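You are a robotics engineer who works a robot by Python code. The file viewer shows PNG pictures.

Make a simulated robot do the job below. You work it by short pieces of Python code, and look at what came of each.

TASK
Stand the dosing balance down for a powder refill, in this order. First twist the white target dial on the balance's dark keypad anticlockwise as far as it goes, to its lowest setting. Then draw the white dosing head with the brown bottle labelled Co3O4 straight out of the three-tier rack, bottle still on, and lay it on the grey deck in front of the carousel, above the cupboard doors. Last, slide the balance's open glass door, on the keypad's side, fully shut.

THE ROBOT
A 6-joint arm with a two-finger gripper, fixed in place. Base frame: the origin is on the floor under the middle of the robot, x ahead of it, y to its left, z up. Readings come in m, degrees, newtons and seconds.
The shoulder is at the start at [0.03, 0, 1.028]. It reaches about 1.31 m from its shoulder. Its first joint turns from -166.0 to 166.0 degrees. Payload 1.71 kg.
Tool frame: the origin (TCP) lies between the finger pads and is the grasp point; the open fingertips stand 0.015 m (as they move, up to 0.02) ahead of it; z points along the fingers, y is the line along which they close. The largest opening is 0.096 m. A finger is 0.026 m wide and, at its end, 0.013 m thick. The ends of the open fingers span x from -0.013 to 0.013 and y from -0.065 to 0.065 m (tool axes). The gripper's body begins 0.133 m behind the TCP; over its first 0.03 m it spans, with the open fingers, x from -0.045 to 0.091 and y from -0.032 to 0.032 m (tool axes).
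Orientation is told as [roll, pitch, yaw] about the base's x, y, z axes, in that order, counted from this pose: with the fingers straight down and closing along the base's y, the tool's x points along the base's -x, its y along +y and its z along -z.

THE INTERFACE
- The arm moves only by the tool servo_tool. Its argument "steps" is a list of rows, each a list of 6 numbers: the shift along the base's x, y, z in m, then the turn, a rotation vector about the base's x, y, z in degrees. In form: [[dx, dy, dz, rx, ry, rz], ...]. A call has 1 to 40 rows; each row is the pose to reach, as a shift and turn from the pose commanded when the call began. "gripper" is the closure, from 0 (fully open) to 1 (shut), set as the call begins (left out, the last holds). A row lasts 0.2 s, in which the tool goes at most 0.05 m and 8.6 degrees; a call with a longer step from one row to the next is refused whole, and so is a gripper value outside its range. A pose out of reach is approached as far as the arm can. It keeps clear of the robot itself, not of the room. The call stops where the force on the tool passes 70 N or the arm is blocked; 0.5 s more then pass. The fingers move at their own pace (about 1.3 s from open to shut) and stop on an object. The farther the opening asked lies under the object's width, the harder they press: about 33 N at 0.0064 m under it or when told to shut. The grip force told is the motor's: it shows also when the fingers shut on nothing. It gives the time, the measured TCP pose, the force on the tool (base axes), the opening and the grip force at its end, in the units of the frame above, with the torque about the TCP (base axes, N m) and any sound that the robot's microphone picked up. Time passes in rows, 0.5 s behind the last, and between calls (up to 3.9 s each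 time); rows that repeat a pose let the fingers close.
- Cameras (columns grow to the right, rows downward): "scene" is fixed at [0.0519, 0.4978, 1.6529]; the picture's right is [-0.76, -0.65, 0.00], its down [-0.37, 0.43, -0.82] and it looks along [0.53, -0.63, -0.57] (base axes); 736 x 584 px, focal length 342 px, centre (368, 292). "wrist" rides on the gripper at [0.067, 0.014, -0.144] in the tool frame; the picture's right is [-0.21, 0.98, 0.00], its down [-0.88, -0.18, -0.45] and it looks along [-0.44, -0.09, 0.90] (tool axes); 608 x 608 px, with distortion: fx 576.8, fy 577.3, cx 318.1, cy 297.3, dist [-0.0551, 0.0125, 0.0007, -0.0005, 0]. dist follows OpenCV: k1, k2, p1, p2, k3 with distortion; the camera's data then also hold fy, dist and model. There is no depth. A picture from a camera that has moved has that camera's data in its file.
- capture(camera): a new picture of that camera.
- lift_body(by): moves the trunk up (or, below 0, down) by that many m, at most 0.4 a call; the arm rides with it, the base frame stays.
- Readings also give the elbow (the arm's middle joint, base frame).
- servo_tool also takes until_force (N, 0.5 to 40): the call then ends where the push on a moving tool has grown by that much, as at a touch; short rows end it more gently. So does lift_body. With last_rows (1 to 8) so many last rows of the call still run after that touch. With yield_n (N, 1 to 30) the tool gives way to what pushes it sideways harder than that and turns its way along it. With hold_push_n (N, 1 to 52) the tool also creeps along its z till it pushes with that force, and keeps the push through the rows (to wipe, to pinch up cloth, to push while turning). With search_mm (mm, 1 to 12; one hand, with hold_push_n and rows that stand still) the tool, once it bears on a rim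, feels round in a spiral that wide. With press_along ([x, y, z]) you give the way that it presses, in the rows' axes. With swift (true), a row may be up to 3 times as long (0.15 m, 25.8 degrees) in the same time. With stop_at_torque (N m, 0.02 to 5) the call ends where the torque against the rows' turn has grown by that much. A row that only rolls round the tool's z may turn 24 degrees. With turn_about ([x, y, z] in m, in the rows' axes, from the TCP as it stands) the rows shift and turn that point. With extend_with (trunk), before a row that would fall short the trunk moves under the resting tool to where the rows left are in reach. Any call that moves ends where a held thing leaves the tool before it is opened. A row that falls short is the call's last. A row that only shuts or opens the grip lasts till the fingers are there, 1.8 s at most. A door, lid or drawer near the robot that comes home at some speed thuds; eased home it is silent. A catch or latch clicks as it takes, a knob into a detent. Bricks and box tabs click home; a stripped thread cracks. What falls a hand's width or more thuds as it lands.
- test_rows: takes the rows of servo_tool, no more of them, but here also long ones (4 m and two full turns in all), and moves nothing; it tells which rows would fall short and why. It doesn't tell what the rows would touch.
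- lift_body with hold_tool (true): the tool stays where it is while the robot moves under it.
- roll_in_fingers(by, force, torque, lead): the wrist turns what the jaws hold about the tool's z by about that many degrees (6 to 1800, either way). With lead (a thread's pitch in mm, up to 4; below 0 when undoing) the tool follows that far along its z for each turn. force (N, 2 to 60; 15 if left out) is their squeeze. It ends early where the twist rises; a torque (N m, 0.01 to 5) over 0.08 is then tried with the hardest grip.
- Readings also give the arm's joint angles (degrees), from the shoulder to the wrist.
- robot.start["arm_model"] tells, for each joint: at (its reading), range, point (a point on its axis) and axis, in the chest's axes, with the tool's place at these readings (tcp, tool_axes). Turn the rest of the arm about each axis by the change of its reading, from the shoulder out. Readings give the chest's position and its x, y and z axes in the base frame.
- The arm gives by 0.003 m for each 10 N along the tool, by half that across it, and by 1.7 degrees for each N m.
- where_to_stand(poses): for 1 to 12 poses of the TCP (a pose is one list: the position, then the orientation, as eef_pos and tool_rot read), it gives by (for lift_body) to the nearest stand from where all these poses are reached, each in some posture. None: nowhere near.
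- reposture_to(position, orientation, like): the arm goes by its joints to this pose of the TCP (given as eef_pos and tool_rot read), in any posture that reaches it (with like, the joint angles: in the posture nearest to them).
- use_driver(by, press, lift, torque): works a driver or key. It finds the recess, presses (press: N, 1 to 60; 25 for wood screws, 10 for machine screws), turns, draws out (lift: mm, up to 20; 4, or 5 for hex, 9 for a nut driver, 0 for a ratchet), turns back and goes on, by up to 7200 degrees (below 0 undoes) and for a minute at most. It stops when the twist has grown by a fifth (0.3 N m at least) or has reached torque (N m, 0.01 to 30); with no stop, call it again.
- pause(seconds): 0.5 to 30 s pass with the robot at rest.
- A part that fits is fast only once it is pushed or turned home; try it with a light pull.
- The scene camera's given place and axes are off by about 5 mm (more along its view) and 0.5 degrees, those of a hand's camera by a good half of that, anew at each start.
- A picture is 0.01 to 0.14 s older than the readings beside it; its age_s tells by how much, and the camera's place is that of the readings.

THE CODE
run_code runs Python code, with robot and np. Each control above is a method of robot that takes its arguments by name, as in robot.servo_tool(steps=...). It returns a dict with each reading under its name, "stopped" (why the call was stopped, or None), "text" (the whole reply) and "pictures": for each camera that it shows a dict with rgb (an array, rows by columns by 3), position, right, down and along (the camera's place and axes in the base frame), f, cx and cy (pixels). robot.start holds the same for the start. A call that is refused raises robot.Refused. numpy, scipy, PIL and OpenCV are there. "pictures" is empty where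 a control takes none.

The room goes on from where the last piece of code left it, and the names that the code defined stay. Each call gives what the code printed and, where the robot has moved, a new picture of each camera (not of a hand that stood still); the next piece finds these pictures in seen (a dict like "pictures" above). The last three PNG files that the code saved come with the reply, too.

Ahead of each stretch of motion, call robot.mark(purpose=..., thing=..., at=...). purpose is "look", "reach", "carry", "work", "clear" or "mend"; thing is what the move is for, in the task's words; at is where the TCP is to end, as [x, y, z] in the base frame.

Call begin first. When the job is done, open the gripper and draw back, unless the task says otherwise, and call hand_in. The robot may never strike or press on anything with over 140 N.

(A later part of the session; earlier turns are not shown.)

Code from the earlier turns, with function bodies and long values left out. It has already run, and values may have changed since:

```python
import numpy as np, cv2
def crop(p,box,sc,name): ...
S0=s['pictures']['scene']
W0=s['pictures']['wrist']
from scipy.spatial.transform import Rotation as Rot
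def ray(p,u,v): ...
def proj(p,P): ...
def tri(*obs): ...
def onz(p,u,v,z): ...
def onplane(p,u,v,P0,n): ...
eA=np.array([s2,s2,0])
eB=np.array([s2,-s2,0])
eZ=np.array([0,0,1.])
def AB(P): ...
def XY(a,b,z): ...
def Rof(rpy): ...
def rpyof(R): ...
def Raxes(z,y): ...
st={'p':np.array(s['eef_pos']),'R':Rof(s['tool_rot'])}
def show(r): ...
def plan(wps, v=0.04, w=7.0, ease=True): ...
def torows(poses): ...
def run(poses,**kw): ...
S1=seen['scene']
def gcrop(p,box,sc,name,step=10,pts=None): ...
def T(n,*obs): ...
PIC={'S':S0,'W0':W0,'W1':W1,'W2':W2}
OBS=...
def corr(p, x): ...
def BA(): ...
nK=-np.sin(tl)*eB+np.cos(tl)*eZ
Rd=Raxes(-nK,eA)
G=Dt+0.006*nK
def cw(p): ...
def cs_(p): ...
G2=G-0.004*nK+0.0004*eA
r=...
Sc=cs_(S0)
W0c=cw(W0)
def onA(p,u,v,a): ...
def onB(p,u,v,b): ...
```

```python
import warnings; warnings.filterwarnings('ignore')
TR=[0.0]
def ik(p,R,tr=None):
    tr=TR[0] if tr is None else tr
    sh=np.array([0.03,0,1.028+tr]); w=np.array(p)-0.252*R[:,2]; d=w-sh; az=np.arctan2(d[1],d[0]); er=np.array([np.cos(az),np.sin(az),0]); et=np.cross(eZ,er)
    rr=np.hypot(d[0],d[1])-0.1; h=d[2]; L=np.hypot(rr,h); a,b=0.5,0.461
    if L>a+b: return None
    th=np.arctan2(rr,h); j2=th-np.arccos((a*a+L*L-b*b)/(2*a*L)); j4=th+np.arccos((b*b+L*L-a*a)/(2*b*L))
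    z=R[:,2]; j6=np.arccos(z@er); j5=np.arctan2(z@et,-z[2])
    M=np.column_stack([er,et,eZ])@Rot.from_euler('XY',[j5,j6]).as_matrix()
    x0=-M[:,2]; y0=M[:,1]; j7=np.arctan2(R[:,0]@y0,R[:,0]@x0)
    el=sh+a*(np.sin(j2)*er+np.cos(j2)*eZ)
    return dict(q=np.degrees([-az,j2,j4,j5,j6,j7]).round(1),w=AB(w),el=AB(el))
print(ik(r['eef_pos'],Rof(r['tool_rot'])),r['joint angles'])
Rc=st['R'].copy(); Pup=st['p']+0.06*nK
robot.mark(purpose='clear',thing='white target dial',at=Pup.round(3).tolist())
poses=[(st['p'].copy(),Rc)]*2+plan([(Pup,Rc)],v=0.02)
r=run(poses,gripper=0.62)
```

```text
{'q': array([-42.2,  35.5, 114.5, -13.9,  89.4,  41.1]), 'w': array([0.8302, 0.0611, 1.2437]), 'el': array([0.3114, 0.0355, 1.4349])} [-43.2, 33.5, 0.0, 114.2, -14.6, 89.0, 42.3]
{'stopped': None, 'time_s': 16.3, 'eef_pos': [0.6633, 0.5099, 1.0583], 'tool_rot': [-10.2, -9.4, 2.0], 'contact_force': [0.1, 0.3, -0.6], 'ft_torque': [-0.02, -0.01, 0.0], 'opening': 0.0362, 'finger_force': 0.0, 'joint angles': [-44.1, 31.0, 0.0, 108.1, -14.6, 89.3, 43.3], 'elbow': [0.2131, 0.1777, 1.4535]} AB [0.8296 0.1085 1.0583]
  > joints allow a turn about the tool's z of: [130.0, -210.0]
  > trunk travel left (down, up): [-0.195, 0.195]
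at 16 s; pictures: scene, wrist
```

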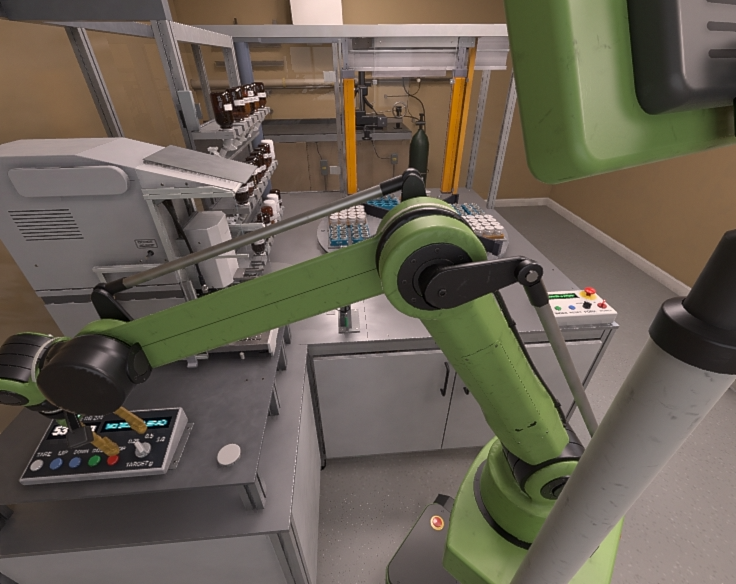

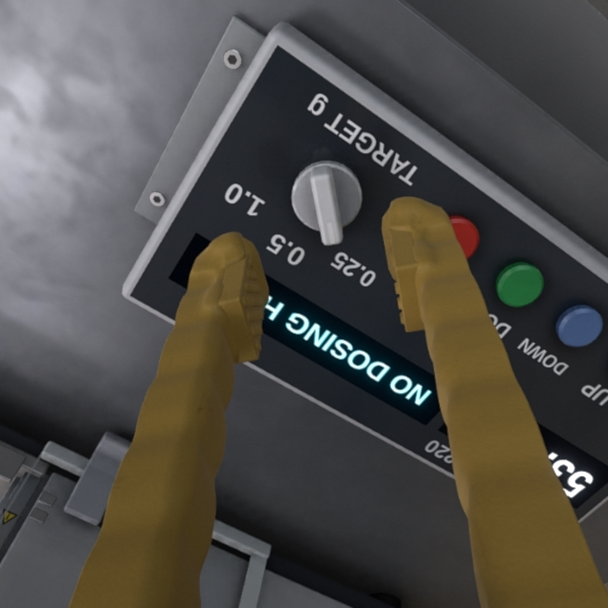

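```python
W5=seen['wrist']
def Rhor(yaw=0,pitch=0):
    # tool z along +A, yawed toward +B, pitched down; camera on top
    h=np.cos(np.radians(yaw))*eA+np.sin(np.radians(yaw))*eB
    z=np.cos(np.radians(pitch))*h-np.sin(np.radians(pitch))*eZ
    return Raxes(z,np.cross(h,eZ))
from scipy.spatial.transform import Slerp
def mix(Ra,Rb,t): return Slerp([0,1],Rot.from_matrix([Ra,Rb]))(t).as_matrix()
RL=Rhor(14,0); PL=XY(0.45,0.81,1.46)
print(np.degrees(Rot.from_matrix(RL@st['R'].T).magnitude()))
poses=plan([(XY(0.62,0.15,1.19),mix(st['R'],RL,0.25)),(XY(0.44,0.42,1.34),mix(st['R'],RL,0.6)),(PL,RL)],v=0.042,w=7)
print(len(poses))
for p,R in poses[::2]: print(AB(p),ik(p,R))
print(robot.test_rows(steps=torows(poses))['text'])
```

```text
167.88472994099985
27
[0.8173 0.1079 1.065 ] {'q': array([-42.7,  30.9, 108.4, -12.4,  89. ,  43.2]), 'w': array([0.815 , 0.0538, 1.3112]), 'el': array([0.2781, 0.0317, 1.4569])}
[0.7571 0.1124 1.1024] {'q': array([-39.6,  21.3, 107.8,  -5. ,  85.3,  48.2]), 'w': array([0.7386, 0.0889, 1.3526]), 'el': array([0.2022, 0.0383, 1.4938])}
[0.6887 0.1238 1.1455] {'q': array([-34.8,  10.5, 105.8,   3.9,  80.8,  52.1]), 'w': array([0.6462, 0.1334, 1.3937]), 'el': array([0.1113, 0.0374, 1.5196])}
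[0.6249 0.1474 1.1868] {'q': array([-27.9,   0.9, 102.8,  13.4,  77.1,  53.4]), 'w': array([0.5543, 0.1853, 1.4257]), 'el': array([0.0291, 0.0236, 1.5279])}
[0.5679 0.1878 1.2255] {'q': array([-18.1,  -6.3,  99.5,  23.9,  75.5,  51.5]), 'w': array([0.4671, 0.2474, 1.4486]), 'el': array([-0.0276, -0.0035,  1.525 ])}
[0.5191 0.2433 1.2616] {'q': array([ -6. , -10. ,  97.1,  34.9,  77.1,  48.3]), 'w': array([0.3872, 0.3171, 1.4632]), 'el': array([-0.0463, -0.0334,  1.5204])}
[0.4795 0.3096 1.2951] {'q': array([ 6.2, -9.9, 96.2, 45.2, 81. , 46.8]), 'w': array([0.3174, 0.3896, 1.4706]), 'el': array([-0.0324, -0.0455,  1.5206])}
[0.4503 0.3828 1.3259] {'q': array([16.4, -6.6, 96.5, 54.4, 84.9, 48.7]), 'w': array([0.2603, 0.4605, 1.4721]), 'el': array([-0.0065, -0.0296,  1.5246])}
[0.4323 0.4589 1.354 ] {'q': array([23.6, -1.8, 97.3, 62.7, 86.5, 54. ]), 'w': array([0.2185, 0.5258, 1.4695]), 'el': array([0.0156, 0.0068, 1.5278])}
[0.425  0.5357 1.3799] {'q': array([28.1,  3.6, 97.8, 70.3, 85.1, 61.3]), 'w': array([0.1927, 0.5842, 1.4645]), 'el': array([0.0305, 0.0516, 1.527 ])}
[0.4261 0.6131 1.4039] {'q': array([30.4,  9.1, 97.8, 77.1, 81.1, 69.5]), 'w': array([0.1814, 0.6363, 1.4595]), 'el': array([0.0411, 0.0975, 1.5217])}
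[0.4331 0.6909 1.4267] {'q': array([31.3, 14.4, 97. , 82.9, 74.7, 77.8]), 'w': array([0.183 , 0.6834, 1.4565]), 'el': array([0.0507, 0.1418, 1.5124])}
[0.4438 0.769  1.4486] {'q': array([31.1, 19.6, 95.2, 87.8, 66.6, 85.9]), 'w': array([0.1954, 0.727 , 1.4574]), 'el': array([0.0614, 0.1842, 1.499 ])}
[0.45 0.81 1.46] {'q': array([30.8, 22.4, 93.8, 90. , 61.8, 90. ]), 'w': array([0.2055, 0.749 , 1.46  ]), 'el': array([0.068 , 0.2062, 1.4902])}
every row is in reach
at 16 s; pictures: scene, wrist
```

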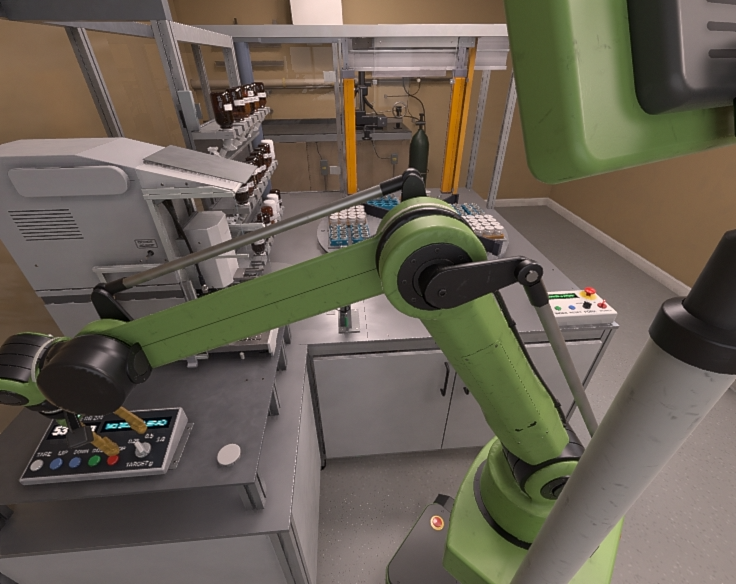

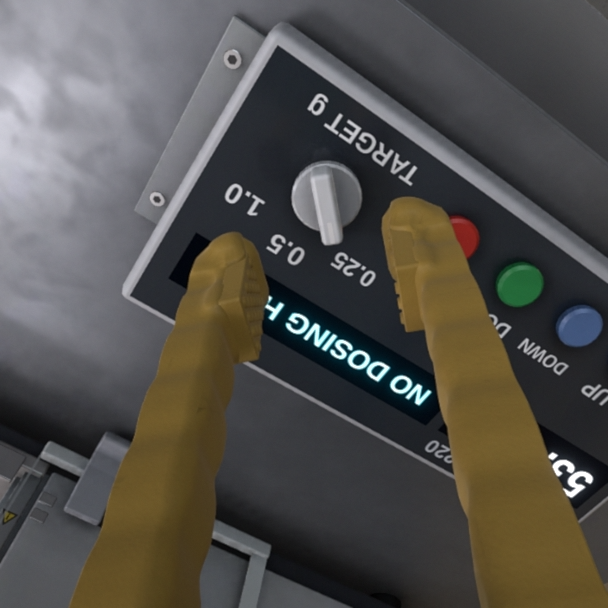

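```python
robot.mark(purpose='reach',thing='dosing head with the brown bottle labelled Co3O4',at=PL.round(3).tolist())
r=run(poses,gripper=0.1)
```

```text
{'stopped': None, 'time_s': 22.9, 'eef_pos': [0.8922, -0.2549, 1.4602], 'tool_rot': [-4.1, 89.6, -153.2], 'contact_force': [-0.6, 0.1, 0.4], 'ft_torque': [0.0, 0.0, -0.02], 'opening': 0.0867, 'finger_force': 0.1, 'joint angles': [31.7, 20.2, 0.0, 92.8, 90.3, 62.7, 89.4], 'elbow': [0.1787, -0.0906, 1.4951]} AB [0.4506 0.8111 1.4602]
  > joints allow a turn about the tool's z of: [80.0, -260.0]
  > trunk travel left (down, up): [-0.195, 0.195]
at 23 s; pictures: scene, wrist
```

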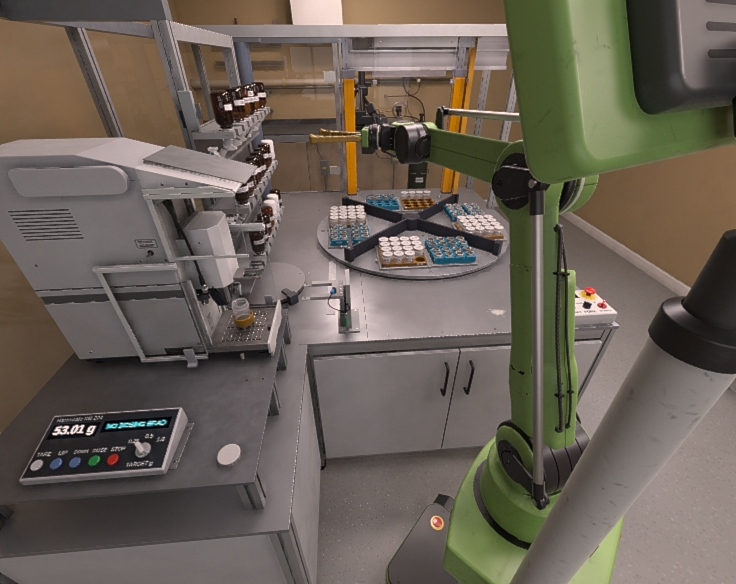

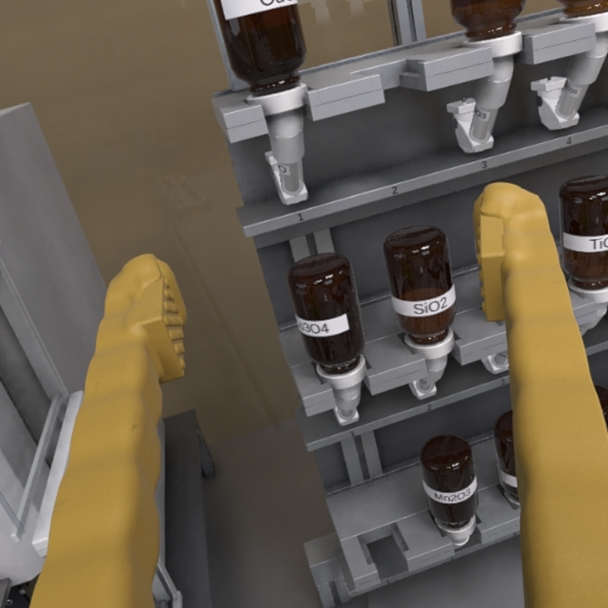

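```python
W6=seen['wrist']; S6=seen['scene']
gcrop(W6,(270,220,470,440),6,'a.png')
gcrop(W6,(200,0,608,240),3.5,'b.png',20)
crop(W6,(280,300,370,350),12,'c.png')
```

```text
at 23 s; pictures: a.png, b.png, c.png
```

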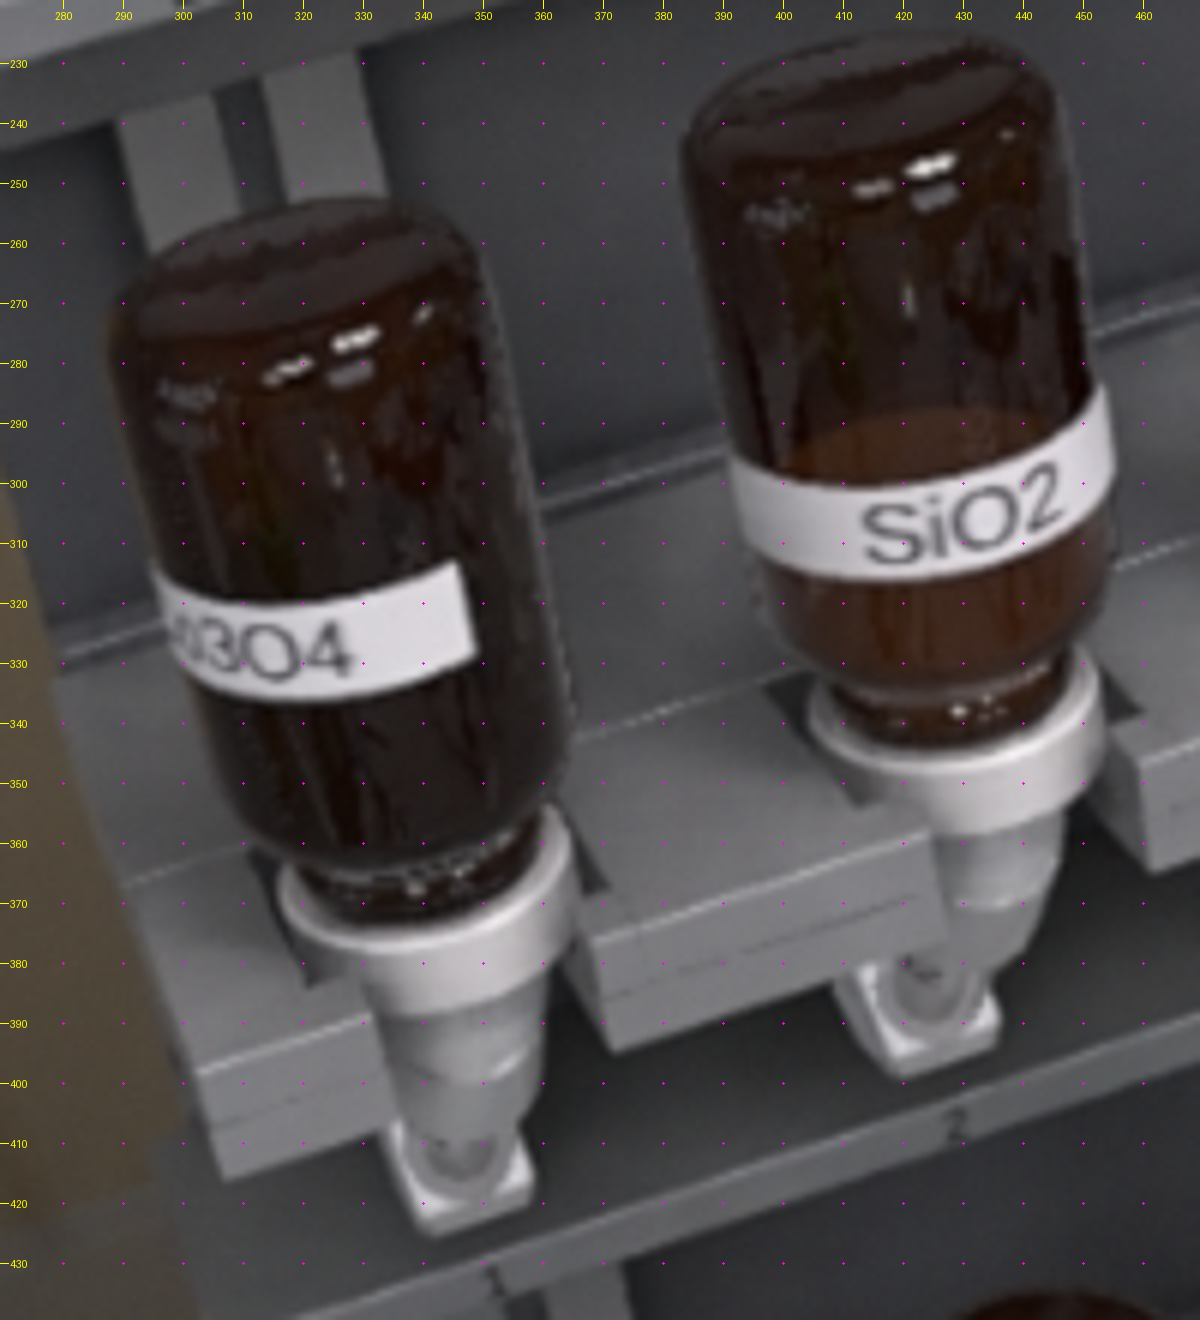

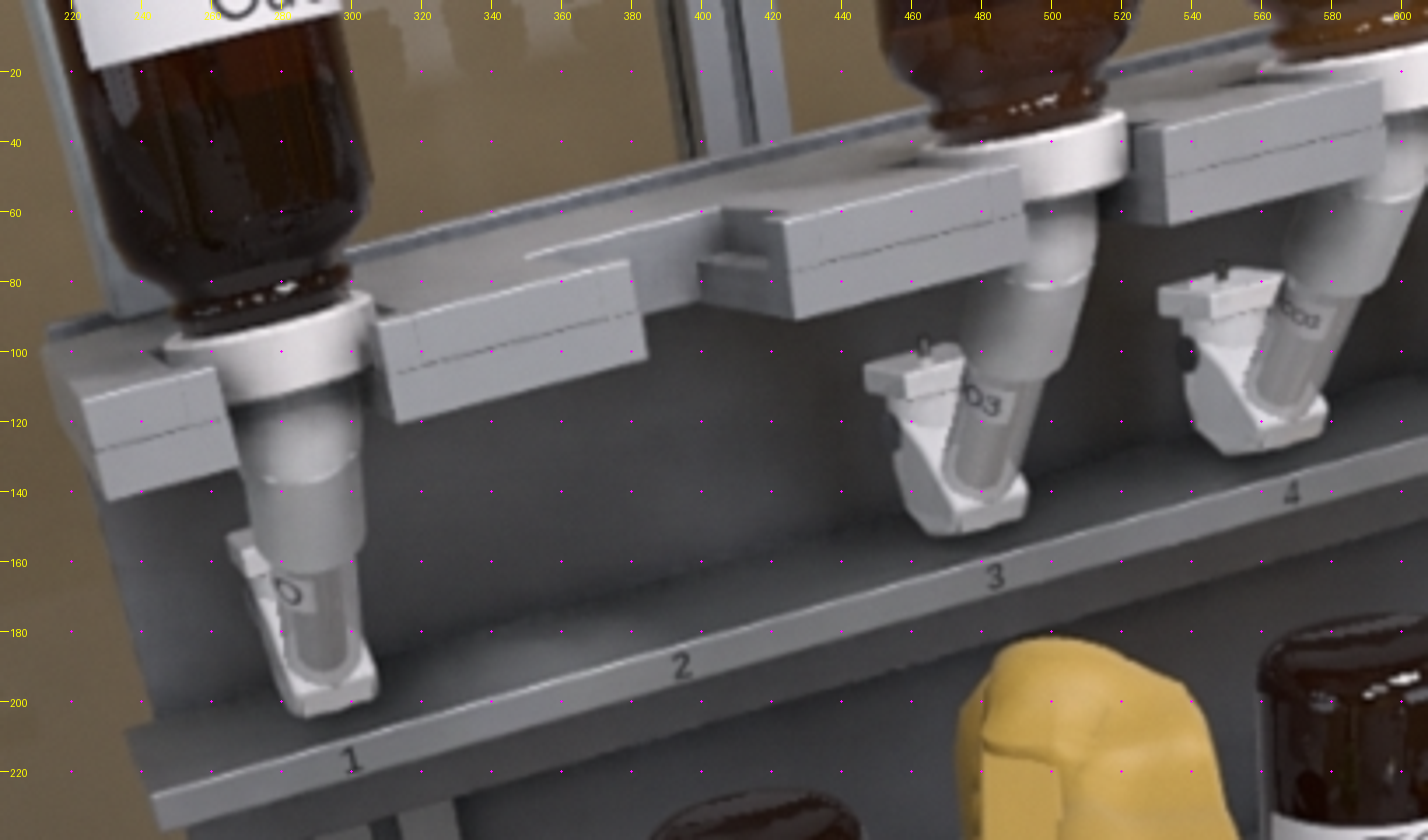

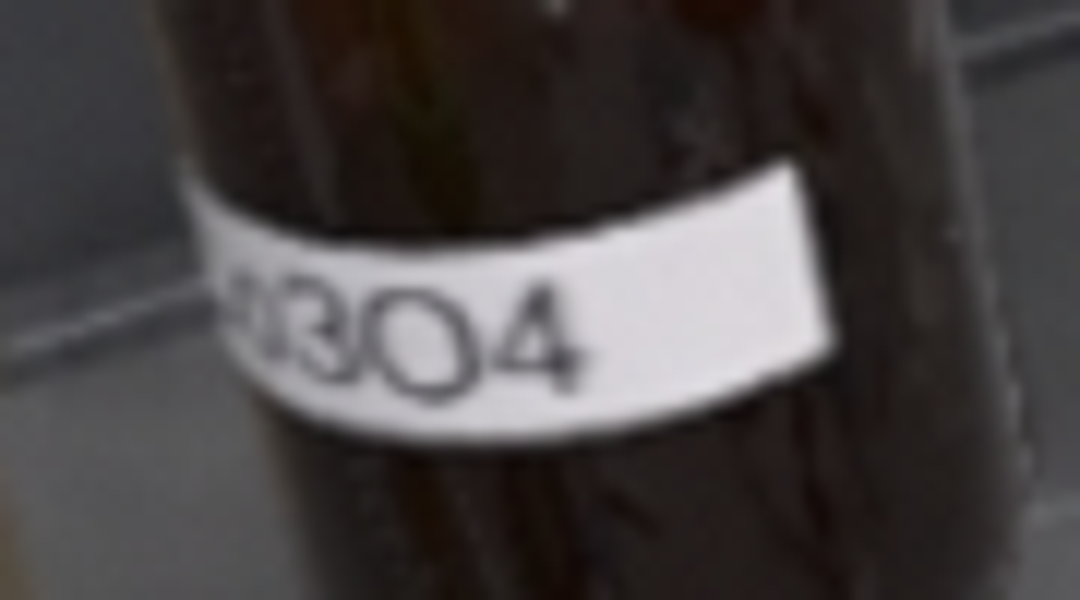

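```python
gcrop(W6,(330,30,470,110),10,'a.png')
gcrop(W6,(330,490,490,600),8,'b.png')
gcrop(W6,(430,10,608,170),8,'c.png')
W6c=cw(W6)
T('top plate corner top',(Sc,232.5,131.5),(W6c,223,113))
T('top plate corner bot',(Sc,233.5,138),(W6c,230.5,142))
T('mid plate corner top',(Sc,248.5,207),(W6c,302,398))
T('mid plate corner bot',(Sc,249.5,213),(W6c,307,416))
T('bot plate corner top',(Sc,259.5,273),(W6c,354,576))
```

```text
top plate corner top [ 1.0663 -0.0764  1.4809] AB [0.7    0.808  1.4809] [[-0.4, -1.3], [0.9, 5.5]]
top plate corner bot [ 1.0669 -0.0755  1.4625] AB [0.701  0.8078 1.4625] [[-0.3, -1.0], [0.7, 4.1]]
mid plate corner top [ 1.0662 -0.076   1.2503] AB [0.7002 0.8077 1.2503] [[-0.6, -0.6], [0.6, 3.4]]
mid plate corner bot [ 1.0669 -0.0752  1.2299] AB [0.7012 0.8076 1.2299] [[-0.7, -0.7], [0.7, 3.9]]
bot plate corner top [ 1.0777 -0.0671  0.9974] AB [0.7146 0.8095 0.9974] [[-1.8, -1.1], [1.4, 7.7]]
at 23 s; pictures: a.png, b.png, c.png
```

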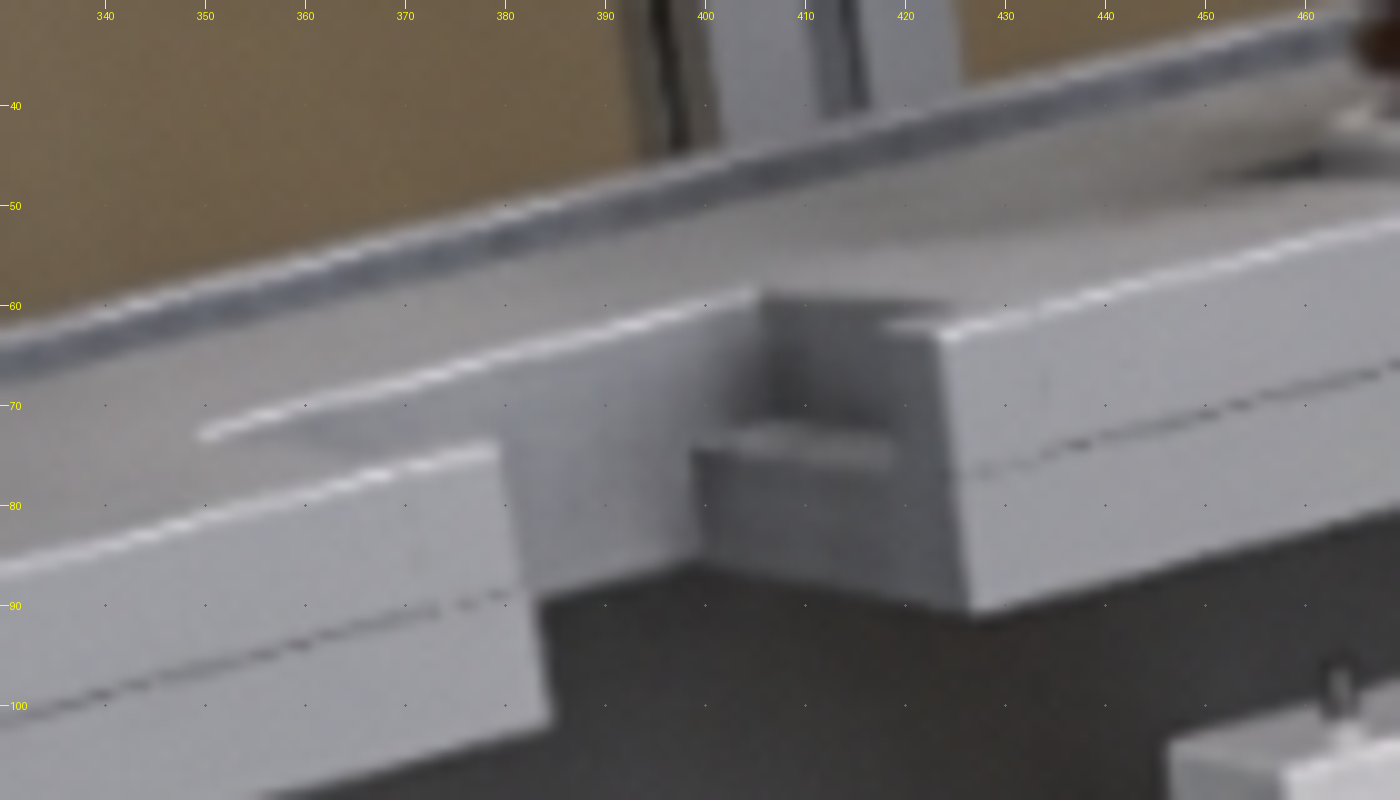

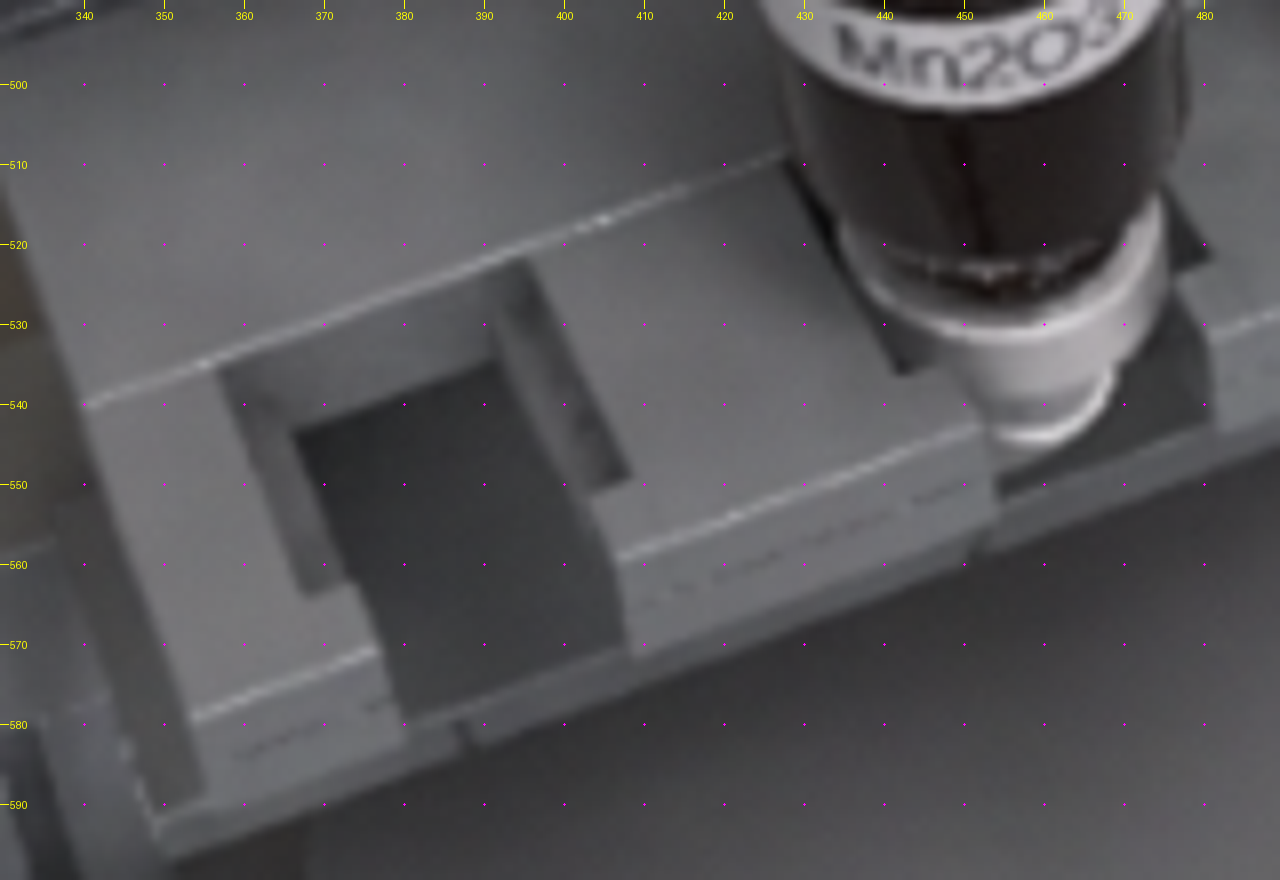

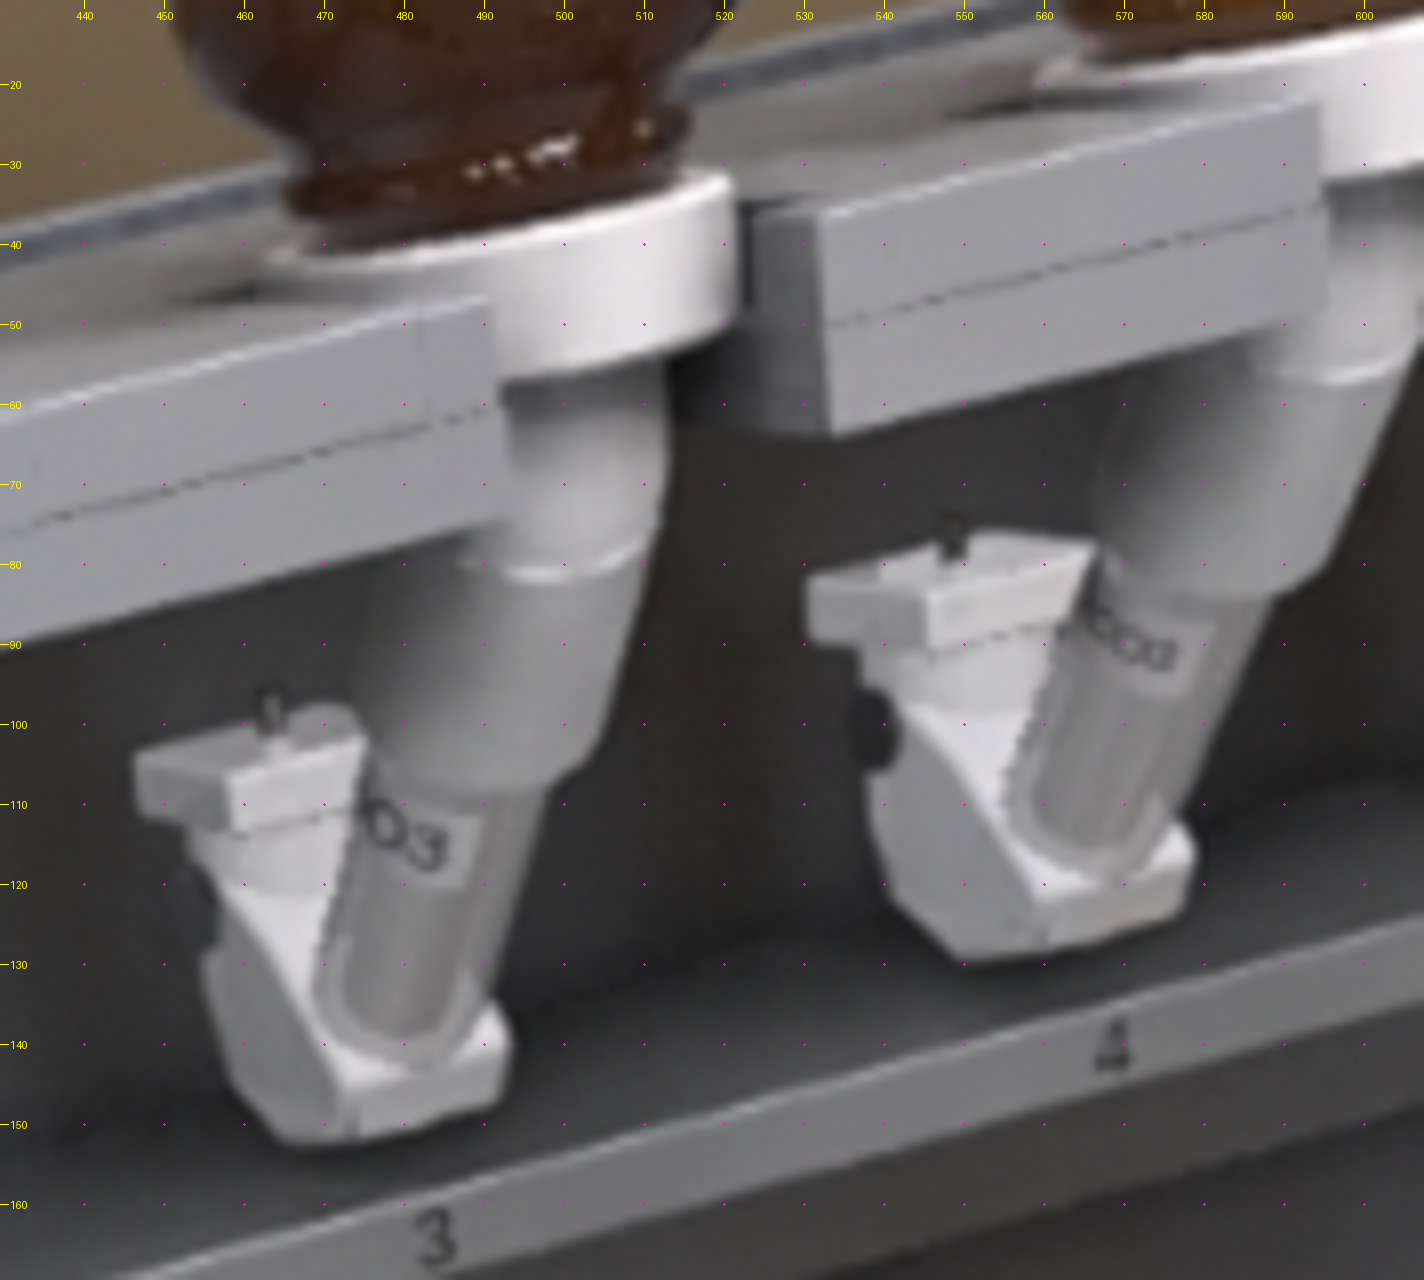

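```python
PIC['W6']=W6
OBS.update({
'tp_t':[('S',232.5,131.5),('W6',223,113)],
'tp_b':[('S',233.5,138),('W6',230.5,142)],
'mp_t':[('S',248.7,206.5),('W6',302,398)],
'mp_b':[('S',249.5,213),('W6',307,416)],
'bp_t':[('W0',511.5,529.5),('W6',353.5,579.5)],
'bp_i':[('W0',500,539.5),('W6',376.5,570.5)],
'bp2_t':[('W0',485.5,552.5),('W6',406.5,559)],
'bp2_b':[('W0',482.5,542.5),('W6',408.5,571.5)],
'bp2_n':[('W0',488.5,557),('W6',408.5,549)],
'bp2_r':[('W0',507.5,566.5),('W6',395,521.5)],
'bp3_t':[('W0',450,584),('W6',481,531.5)],
})
X,C,PT=BA()
for n in PT: print(n,AB(PT[n]),[np.round(proj(C[c],PT[n])-[u,v],1).tolist() for c,u,v in OBS[n]])
```

```text
cost 7.390463714300418 scene [ 0.33 -0.44  0.16] [0.0006 0.0009 0.0019] wrist [-0.11 -0.38 -0.01] [-0.0004  0.0014  0.0012]
blue [0.4387 0.6704 0.9962] [[-0.2, -0.2], [-0.0, -0.1]]
plate1 [0.352  0.648  0.8254] [[-0.1, -0.1], [-0.0, -0.1]]
plate2 [0.429  0.6481 0.8267] [[-0.3, -0.2], [-0.1, -0.1]]
plate3 [0.351  0.7827 0.8276] [[0.0, 0.0], [0.0, 0.0]]
doorgap [-0.0155  0.5911  0.7598] [[-0.1, -0.0], [-0.0, -0.0]]
disc [0.6598 0.119  0.9556] [[-0.2, 0.1], [-0.1, 0.1]]
screw1 [0.7711 0.194  0.9525] [[0.1, -0.0], [0.0, -0.0]]
screw2 [0.7714 0.1147 0.9511] [[0.2, 0.1], [0.1, -0.1], [-0.0, 0.0]]
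pcorner [0.7845 0.2149 0.9962] [[0.5, -0.5], [0.1, -0.2], [0.0, -0.0]]
pcorner2 [0.7845 0.0942 0.966 ] [[-0.1, 0.3], [-0.0, 0.1]]
dc1 [0.7952 0.1977 0.9924] [[0.2, 0.0], [-0.1, -0.1], [0.1, 0.1]]
dot05 [0.8312 0.1558 0.9815] [[-0.1, -0.1], [0.1, 0.0]]
dot10 [0.8049 0.1469 0.9798] [[0.3, 0.2], [-0.2, -0.1]]
fintip [0.8311 0.1369 1.0018] [[-0.2, 0.0], [-0.3, -0.1], [0.1, 0.1]]
pin [0.6965 0.4155 0.9661] [[-0.2, 0.3], [0.1, 0.2], [-0.1, -0.1]]
s1 [0.6688 0.3326 0.9474] [[-0.2, 0.3], [-0.1, 0.1]]
s2 [0.6262 0.334  0.9477] [[0.1, -0.2], [0.2, 0.1], [-0.2, -0.1]]
htop [0.8369 0.3984 1.01  ] [[0.2, -0.4], [0.1, -0.1], [-0.0, -0.0]]
hlip [0.8373 0.3848 0.9544] [[-0.1, -0.1], [0.1, 0.0]]
screwdisc [0.6911 0.8466 0.851 ] [[0.0, 0.2], [-0.1, -0.1]]
screwdeck [0.5688 0.8887 0.8224] [[0.0, 0.1], [-0.1, -0.1]]
screwbr [0.6295 0.8736 0.8675] [[0.0, 0.2], [-0.1, -0.1]]
red [0.8862 0.1138 0.9783] [[-0.0, 0.1], [-0.0, 0.0]]
doorcorner [0.7842 0.4003 0.97  ] [[0.0, 0.0], [0.0, 0.0]]
tp_t [0.7026 0.8102 1.481 ] [[-0.1, -0.6], [0.0, 0.1]]
tp_b [0.7037 0.81   1.4617] [[0.0, 0.0], [-0.0, -0.0]]
mp_t [0.7004 0.8102 1.2497] [[0.4, 0.5], [-0.0, -0.1]]
mp_b [0.7029 0.8104 1.2287] [[0.1, 0.1], [-0.0, -0.0]]
bp_t [0.6992 0.8109 1.0188] [[-0.3, -0.1], [-0.1, -0.2]]
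bp_i [0.7    0.8359 1.0183] [[0.0, 0.0], [0.0, 0.0]]
bp2_t [0.7007 0.8689 1.018 ] [[0.1, 0.1], [0.1, 0.1]]
bp2_b [0.6989 0.8679 1.0011] [[-0.1, -0.0], [-0.0, -0.0]]
bp2_n [0.7128 0.8755 1.0161] [[0.0, 0.0], [0.0, 0.0]]
bp2_r [0.7505 0.8749 1.0178] [[0.4, 0.2], [0.2, 0.2]]
bp3_t [0.6997 0.9519 1.0191] [[-0.0, -0.0], [-0.0, -0.0]]
at 23 s; pictures: none, as the robot has not moved
```

```python
w=C['W6']; Sc=C['S']
print('mid slot1 front corners',onA(w,331,388.5,0.701),onA(w,368.5,375.5,0.701),onA(w,372,395,0.701),'slot2',onA(w,424,358,0.701),onA(w,460,346,0.701))
print('top slots',[onA(w,*uv,0.702) for uv in[(260.5,104),(307.5,91.5),(379,73.5),(423.5,63),(490.5,46.5),(532,36.5),(594.5,22)]])
print('pocket',[AB(onz(w,*uv,1.2495)) for uv in[(310.5,361.5),(320.5,384),(371.5,367.5)]])
print('collar',[AB(onz(w,*uv,1.2515)) for uv in[(315.5,369),(365,361),(341,378)]])
print('bottle edges',[onA(w,*uv,0.732) for uv in[(287,278),(350,267),(302,340),(364,335),(319,264)]])
B3=0.852+2*0.083; B4=B3+0.083
print('head3',{n:onB(w,*uv,b) for n,uv,b in[('pin',(463.5,96),B3),('plate rear',(446.5,104),B3-0.012),('plate front',(458,106),B3-0.012),('bottom rear',(465,152),B3-0.01),('bottom front',(473,151.5),B3-0.01),('back',(458.5,145),B3-0.01),('collar',(492,37),B3),('bend',(496,78),B3),('tube end',(480,137),B3)]})
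print('head4',{n:onB(w,*uv,b) for n,uv,b in[('pin',(548.5,74),B4),('plate rear',(530.5,82),B4-0.012),('plate front',(545,83.5),B4-0.012),('bottom rear',(549.5,129.5),B4-0.01),('bottom front',(560,128),B4-0.01),('back',(541,122),B4-0.01),('tube end',(567,113),B4)]})
print('scene head1',{n:onB(Sc,*uv,0.852) for n,uv in[('plate rear',(207,148)),('plate front',(217.5,147)),('bend',(227,144)),('tube',(222,152))]})
print('tray',onB(w,243,227,0.80),onB(w,245.5,237,0.80),onA(w,243,227,0.72),onA(w,300,217,0.72),onB(w,300,217,0.852),onB(w,352,433,0.852))
```

```text
mid slot1 front corners [0.701  0.8355 1.2492] [0.701  0.8688 1.25  ] [0.701  0.8683 1.2297] slot2 [0.701  0.9187 1.2494] [0.701  0.9521 1.2496]
top slots [array([0.702 , 0.8355, 1.4807]), array([0.702 , 0.8679, 1.481 ]), array([0.7019, 0.9186, 1.4811]), array([0.7019, 0.9511, 1.4808]), array([0.702 , 1.0018, 1.4809]), array([0.7019, 1.0344, 1.4809]), array([0.702 , 1.0853, 1.4807])]
pocket [array([0.7497, 0.829 , 1.2495]), array([0.7113, 0.829 , 1.2495]), array([0.7113, 0.8748, 1.2495])]
collar [array([0.7325, 0.8301, 1.2515]), array([0.7208, 0.8723, 1.2515]), array([0.7076, 0.8466, 1.2515])]
bottle edges [array([0.732 , 0.826 , 1.3426]), array([0.732 , 0.8784, 1.336 ]), array([0.732 , 0.8251, 1.2837]), array([0.732 , 0.8784, 1.27  ]), array([0.732 , 0.8539, 1.3464])]
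head3 {'pin': array([0.7858, 1.018 , 1.4361]), 'plate rear': array([0.7957, 1.006 , 1.4311]), 'plate front': array([0.7731, 1.006 , 1.4316]), 'bottom rear': array([0.7732, 1.0081, 1.3914]), 'bottom front': array([0.7577, 1.008 , 1.3946]), 'back': array([0.7847, 1.0081, 1.3957]), 'collar': array([0.7285, 1.018 , 1.484 ]), 'bend': array([0.7275, 1.018 , 1.4545]), 'tube end': array([0.7625, 1.018 , 1.4038])}
head4 {'pin': array([0.786 , 1.101 , 1.4364]), 'plate rear': array([0.796 , 1.089 , 1.4315]), 'plate front': array([0.7735, 1.089 , 1.4317]), 'bottom rear': array([0.7727, 1.091 , 1.3911]), 'bottom front': array([0.7568, 1.091 , 1.3947]), 'back': array([0.7855, 1.091 , 1.3962]), 'tube end': array([0.7608, 1.101 , 1.4049])}
scene head1 {'plate rear': array([0.8022, 0.852 , 1.4276]), 'plate front': array([0.7698, 0.852 , 1.4298]), 'bend': array([0.739 , 0.852 , 1.4379]), 'tube': array([0.7598, 0.852 , 1.4149])}
tray [0.627  0.7999 1.4271] [0.6331 0.8    1.4188] [0.72   0.803  1.3973] [0.72   0.8461 1.3927] [0.7632 0.852  1.3784] [0.7583 0.8521 1.149 ]
at 23 s; pictures: none, as the robot has not moved
```

```python
T('bal far top',(Sc,257,166),(w,30,103))
T('far rail',(Sc,264,224),(w,78,392))
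print([onB(w,*uv,0.70) for uv in[(30,103),(78,392),(35,545)]], AB(onz(w,196,411,0.947)),AB(onz(w,208,590,0.947)))
for uv,p,rpy in[((170,181),[0.5996,0.3612,1.2717],[0,0.1,-44.8]),((80,365),[0.6664,0.5103,1.0674],[0.1,-10.1,-45])]:
    wc=np.array(p)-0.252*Rof(rpy)[:,2]; az=np.arctan2(wc[1],wc[0]-0.03); er=np.array([np.cos(az),np.sin(az),0]); et=np.cross(eZ,er)
    Q=onz(Sc,*uv,wc[2]); print((Q-wc)@er,(Q-wc)@et, 'radius',42/342*((Q-Sc['position'])@Sc['along']))
crop(S1,(60,80,300,350),4,'a.png'); crop(S6,(290,90,530,210),5,'b.png')
Rg=Rhor(22,0); Pg=XY(0.731,0.852,1.296)
print(ik(Pg,Rg),ik(Pg-0.1*Rg[:,2],Rg))
```

```text
bal far top [ 0.9404 -0.0536  1.4635] AB [0.6271 0.7029 1.4635] [[-4.7, -21.9], [17.9, 111.2]]
far rail [ 0.9174 -0.0047  1.2953] AB [0.6454 0.652  1.2953] [[-10.2, -13.4], [3.2, 68.3]]
[array([0.6964, 0.7   , 1.5161]), array([0.5616, 0.7   , 1.3917]), array([0.4638, 0.7   , 1.3947])] [1.185  0.6486 0.947 ] [0.808 0.645 0.947]
-0.0730764374033678 0.004622590551307477 radius 0.05409011820468565
-0.08291678795559672 0.02301988838087269 radius 0.056279776762966374
{'q': array([ 12.1,  41.1, 103.6,  90. ,  35.1,  90. ]), 'w': array([0.4973, 0.7576, 1.296 ]), 'el': array([0.1998, 0.2974, 1.4046])} {'q': array([ 16.3,  31.8, 109.9,  90. ,  39.3,  90. ]), 'w': array([0.4046, 0.7201, 1.296 ]), 'el': array([0.148 , 0.2524, 1.4528])}
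at 23 s; pictures: a.png, b.png
```

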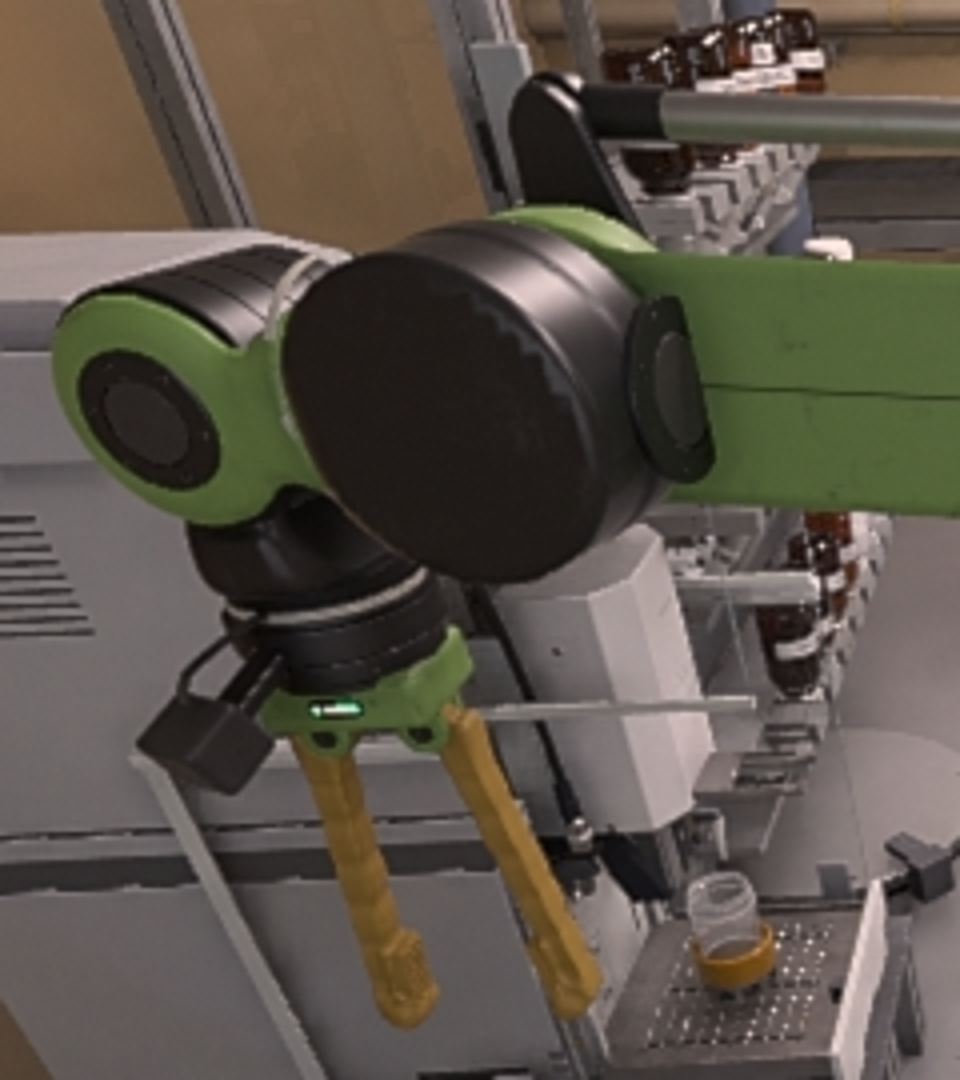

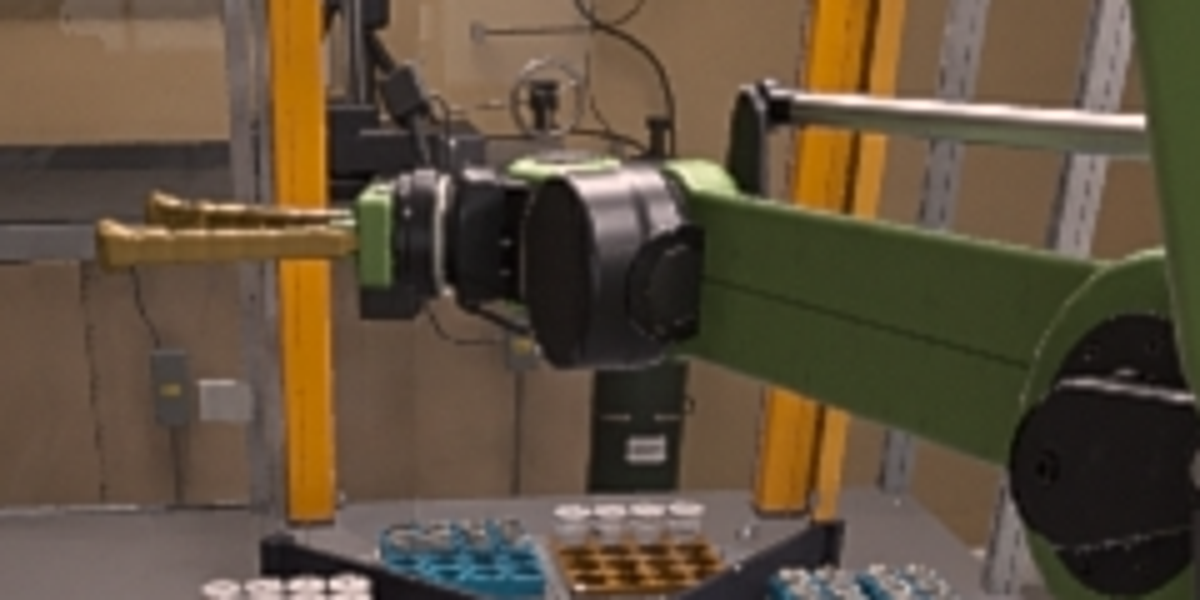

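```python
Rg=Rhor(25,0); Pg=XY(0.731,0.852,1.297); Ppre=Pg-0.09*Rg[:,2]
poses=plan([(XY(0.55,0.805,1.35),mix(st['R'],Rg,0.6)),(Ppre,Rg)],v=0.035)
print(len(poses),robot.test_rows(steps=torows(poses+[(Pg,Rg)]))['text'])
robot.mark(purpose='reach',thing='dosing head with the brown bottle labelled Co3O4',at=Pg.round(3).tolist())
r=run(poses,gripper=0.27)
```

```text
10 every row is in reach
{'stopped': None, 'time_s': 25.8, 'eef_pos': [1.0361, -0.1178, 1.2989], 'tool_rot': [-23.9, 89.9, 176.3], 'contact_force': [-0.9, 0.3, -0.7], 'ft_torque': [-0.01, -0.01, -0.02], 'opening': 0.0694, 'finger_force': 0.0, 'joint angles': [15.3, 28.9, 0.0, 109.4, 91.3, 35.5, 88.6], 'elbow': [0.2651, -0.0629, 1.4647]} AB [0.6493 0.8159 1.2989]
  > joints allow a turn about the tool's z of: [80.0, -260.0]
  > trunk travel left (down, up): [-0.195, 0.195]
at 26 s; pictures: scene, wrist
```

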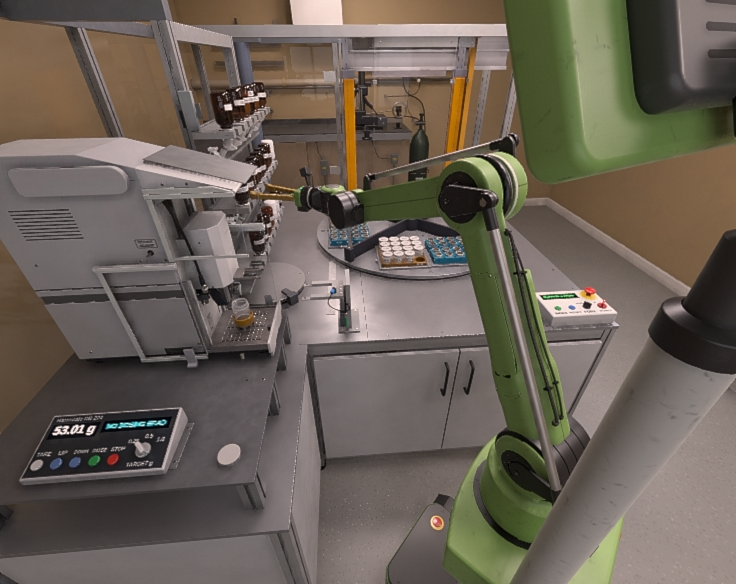

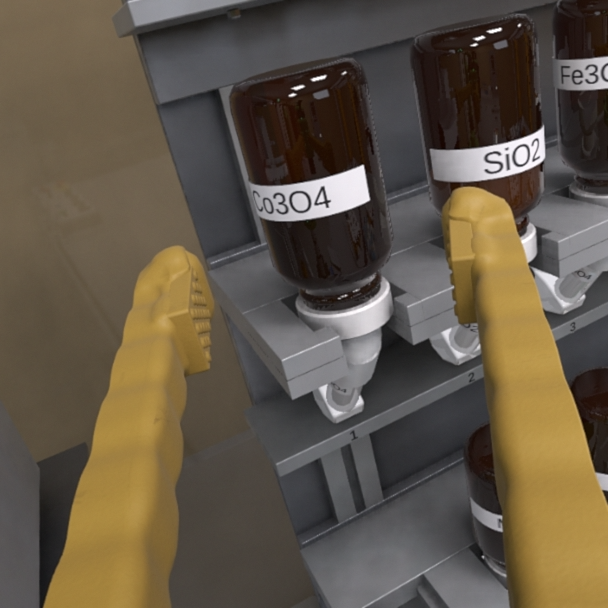

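```python
W7=seen['wrist']; w7=cw(W7)
def ring(a,b,z,r,n=16): return [XY(a+r*np.cos(t),b+r*np.sin(t),z) for t in np.linspace(0,2*np.pi,n,endpoint=False)]
pts=ring(0.731,0.852,1.335,0.0265)+ring(0.731,0.852,1.28,0.0265)+ring(0.731,0.852,1.2515,0.022)+[XY(0.701,b,z) for b in(0.8102,0.8355,0.8685) for z in(1.2497,1.2297)]
gcrop(w7,(200,40,460,430),3.5,'a.png',20,pts)
```

```text
at 26 s; pictures: a.png
```

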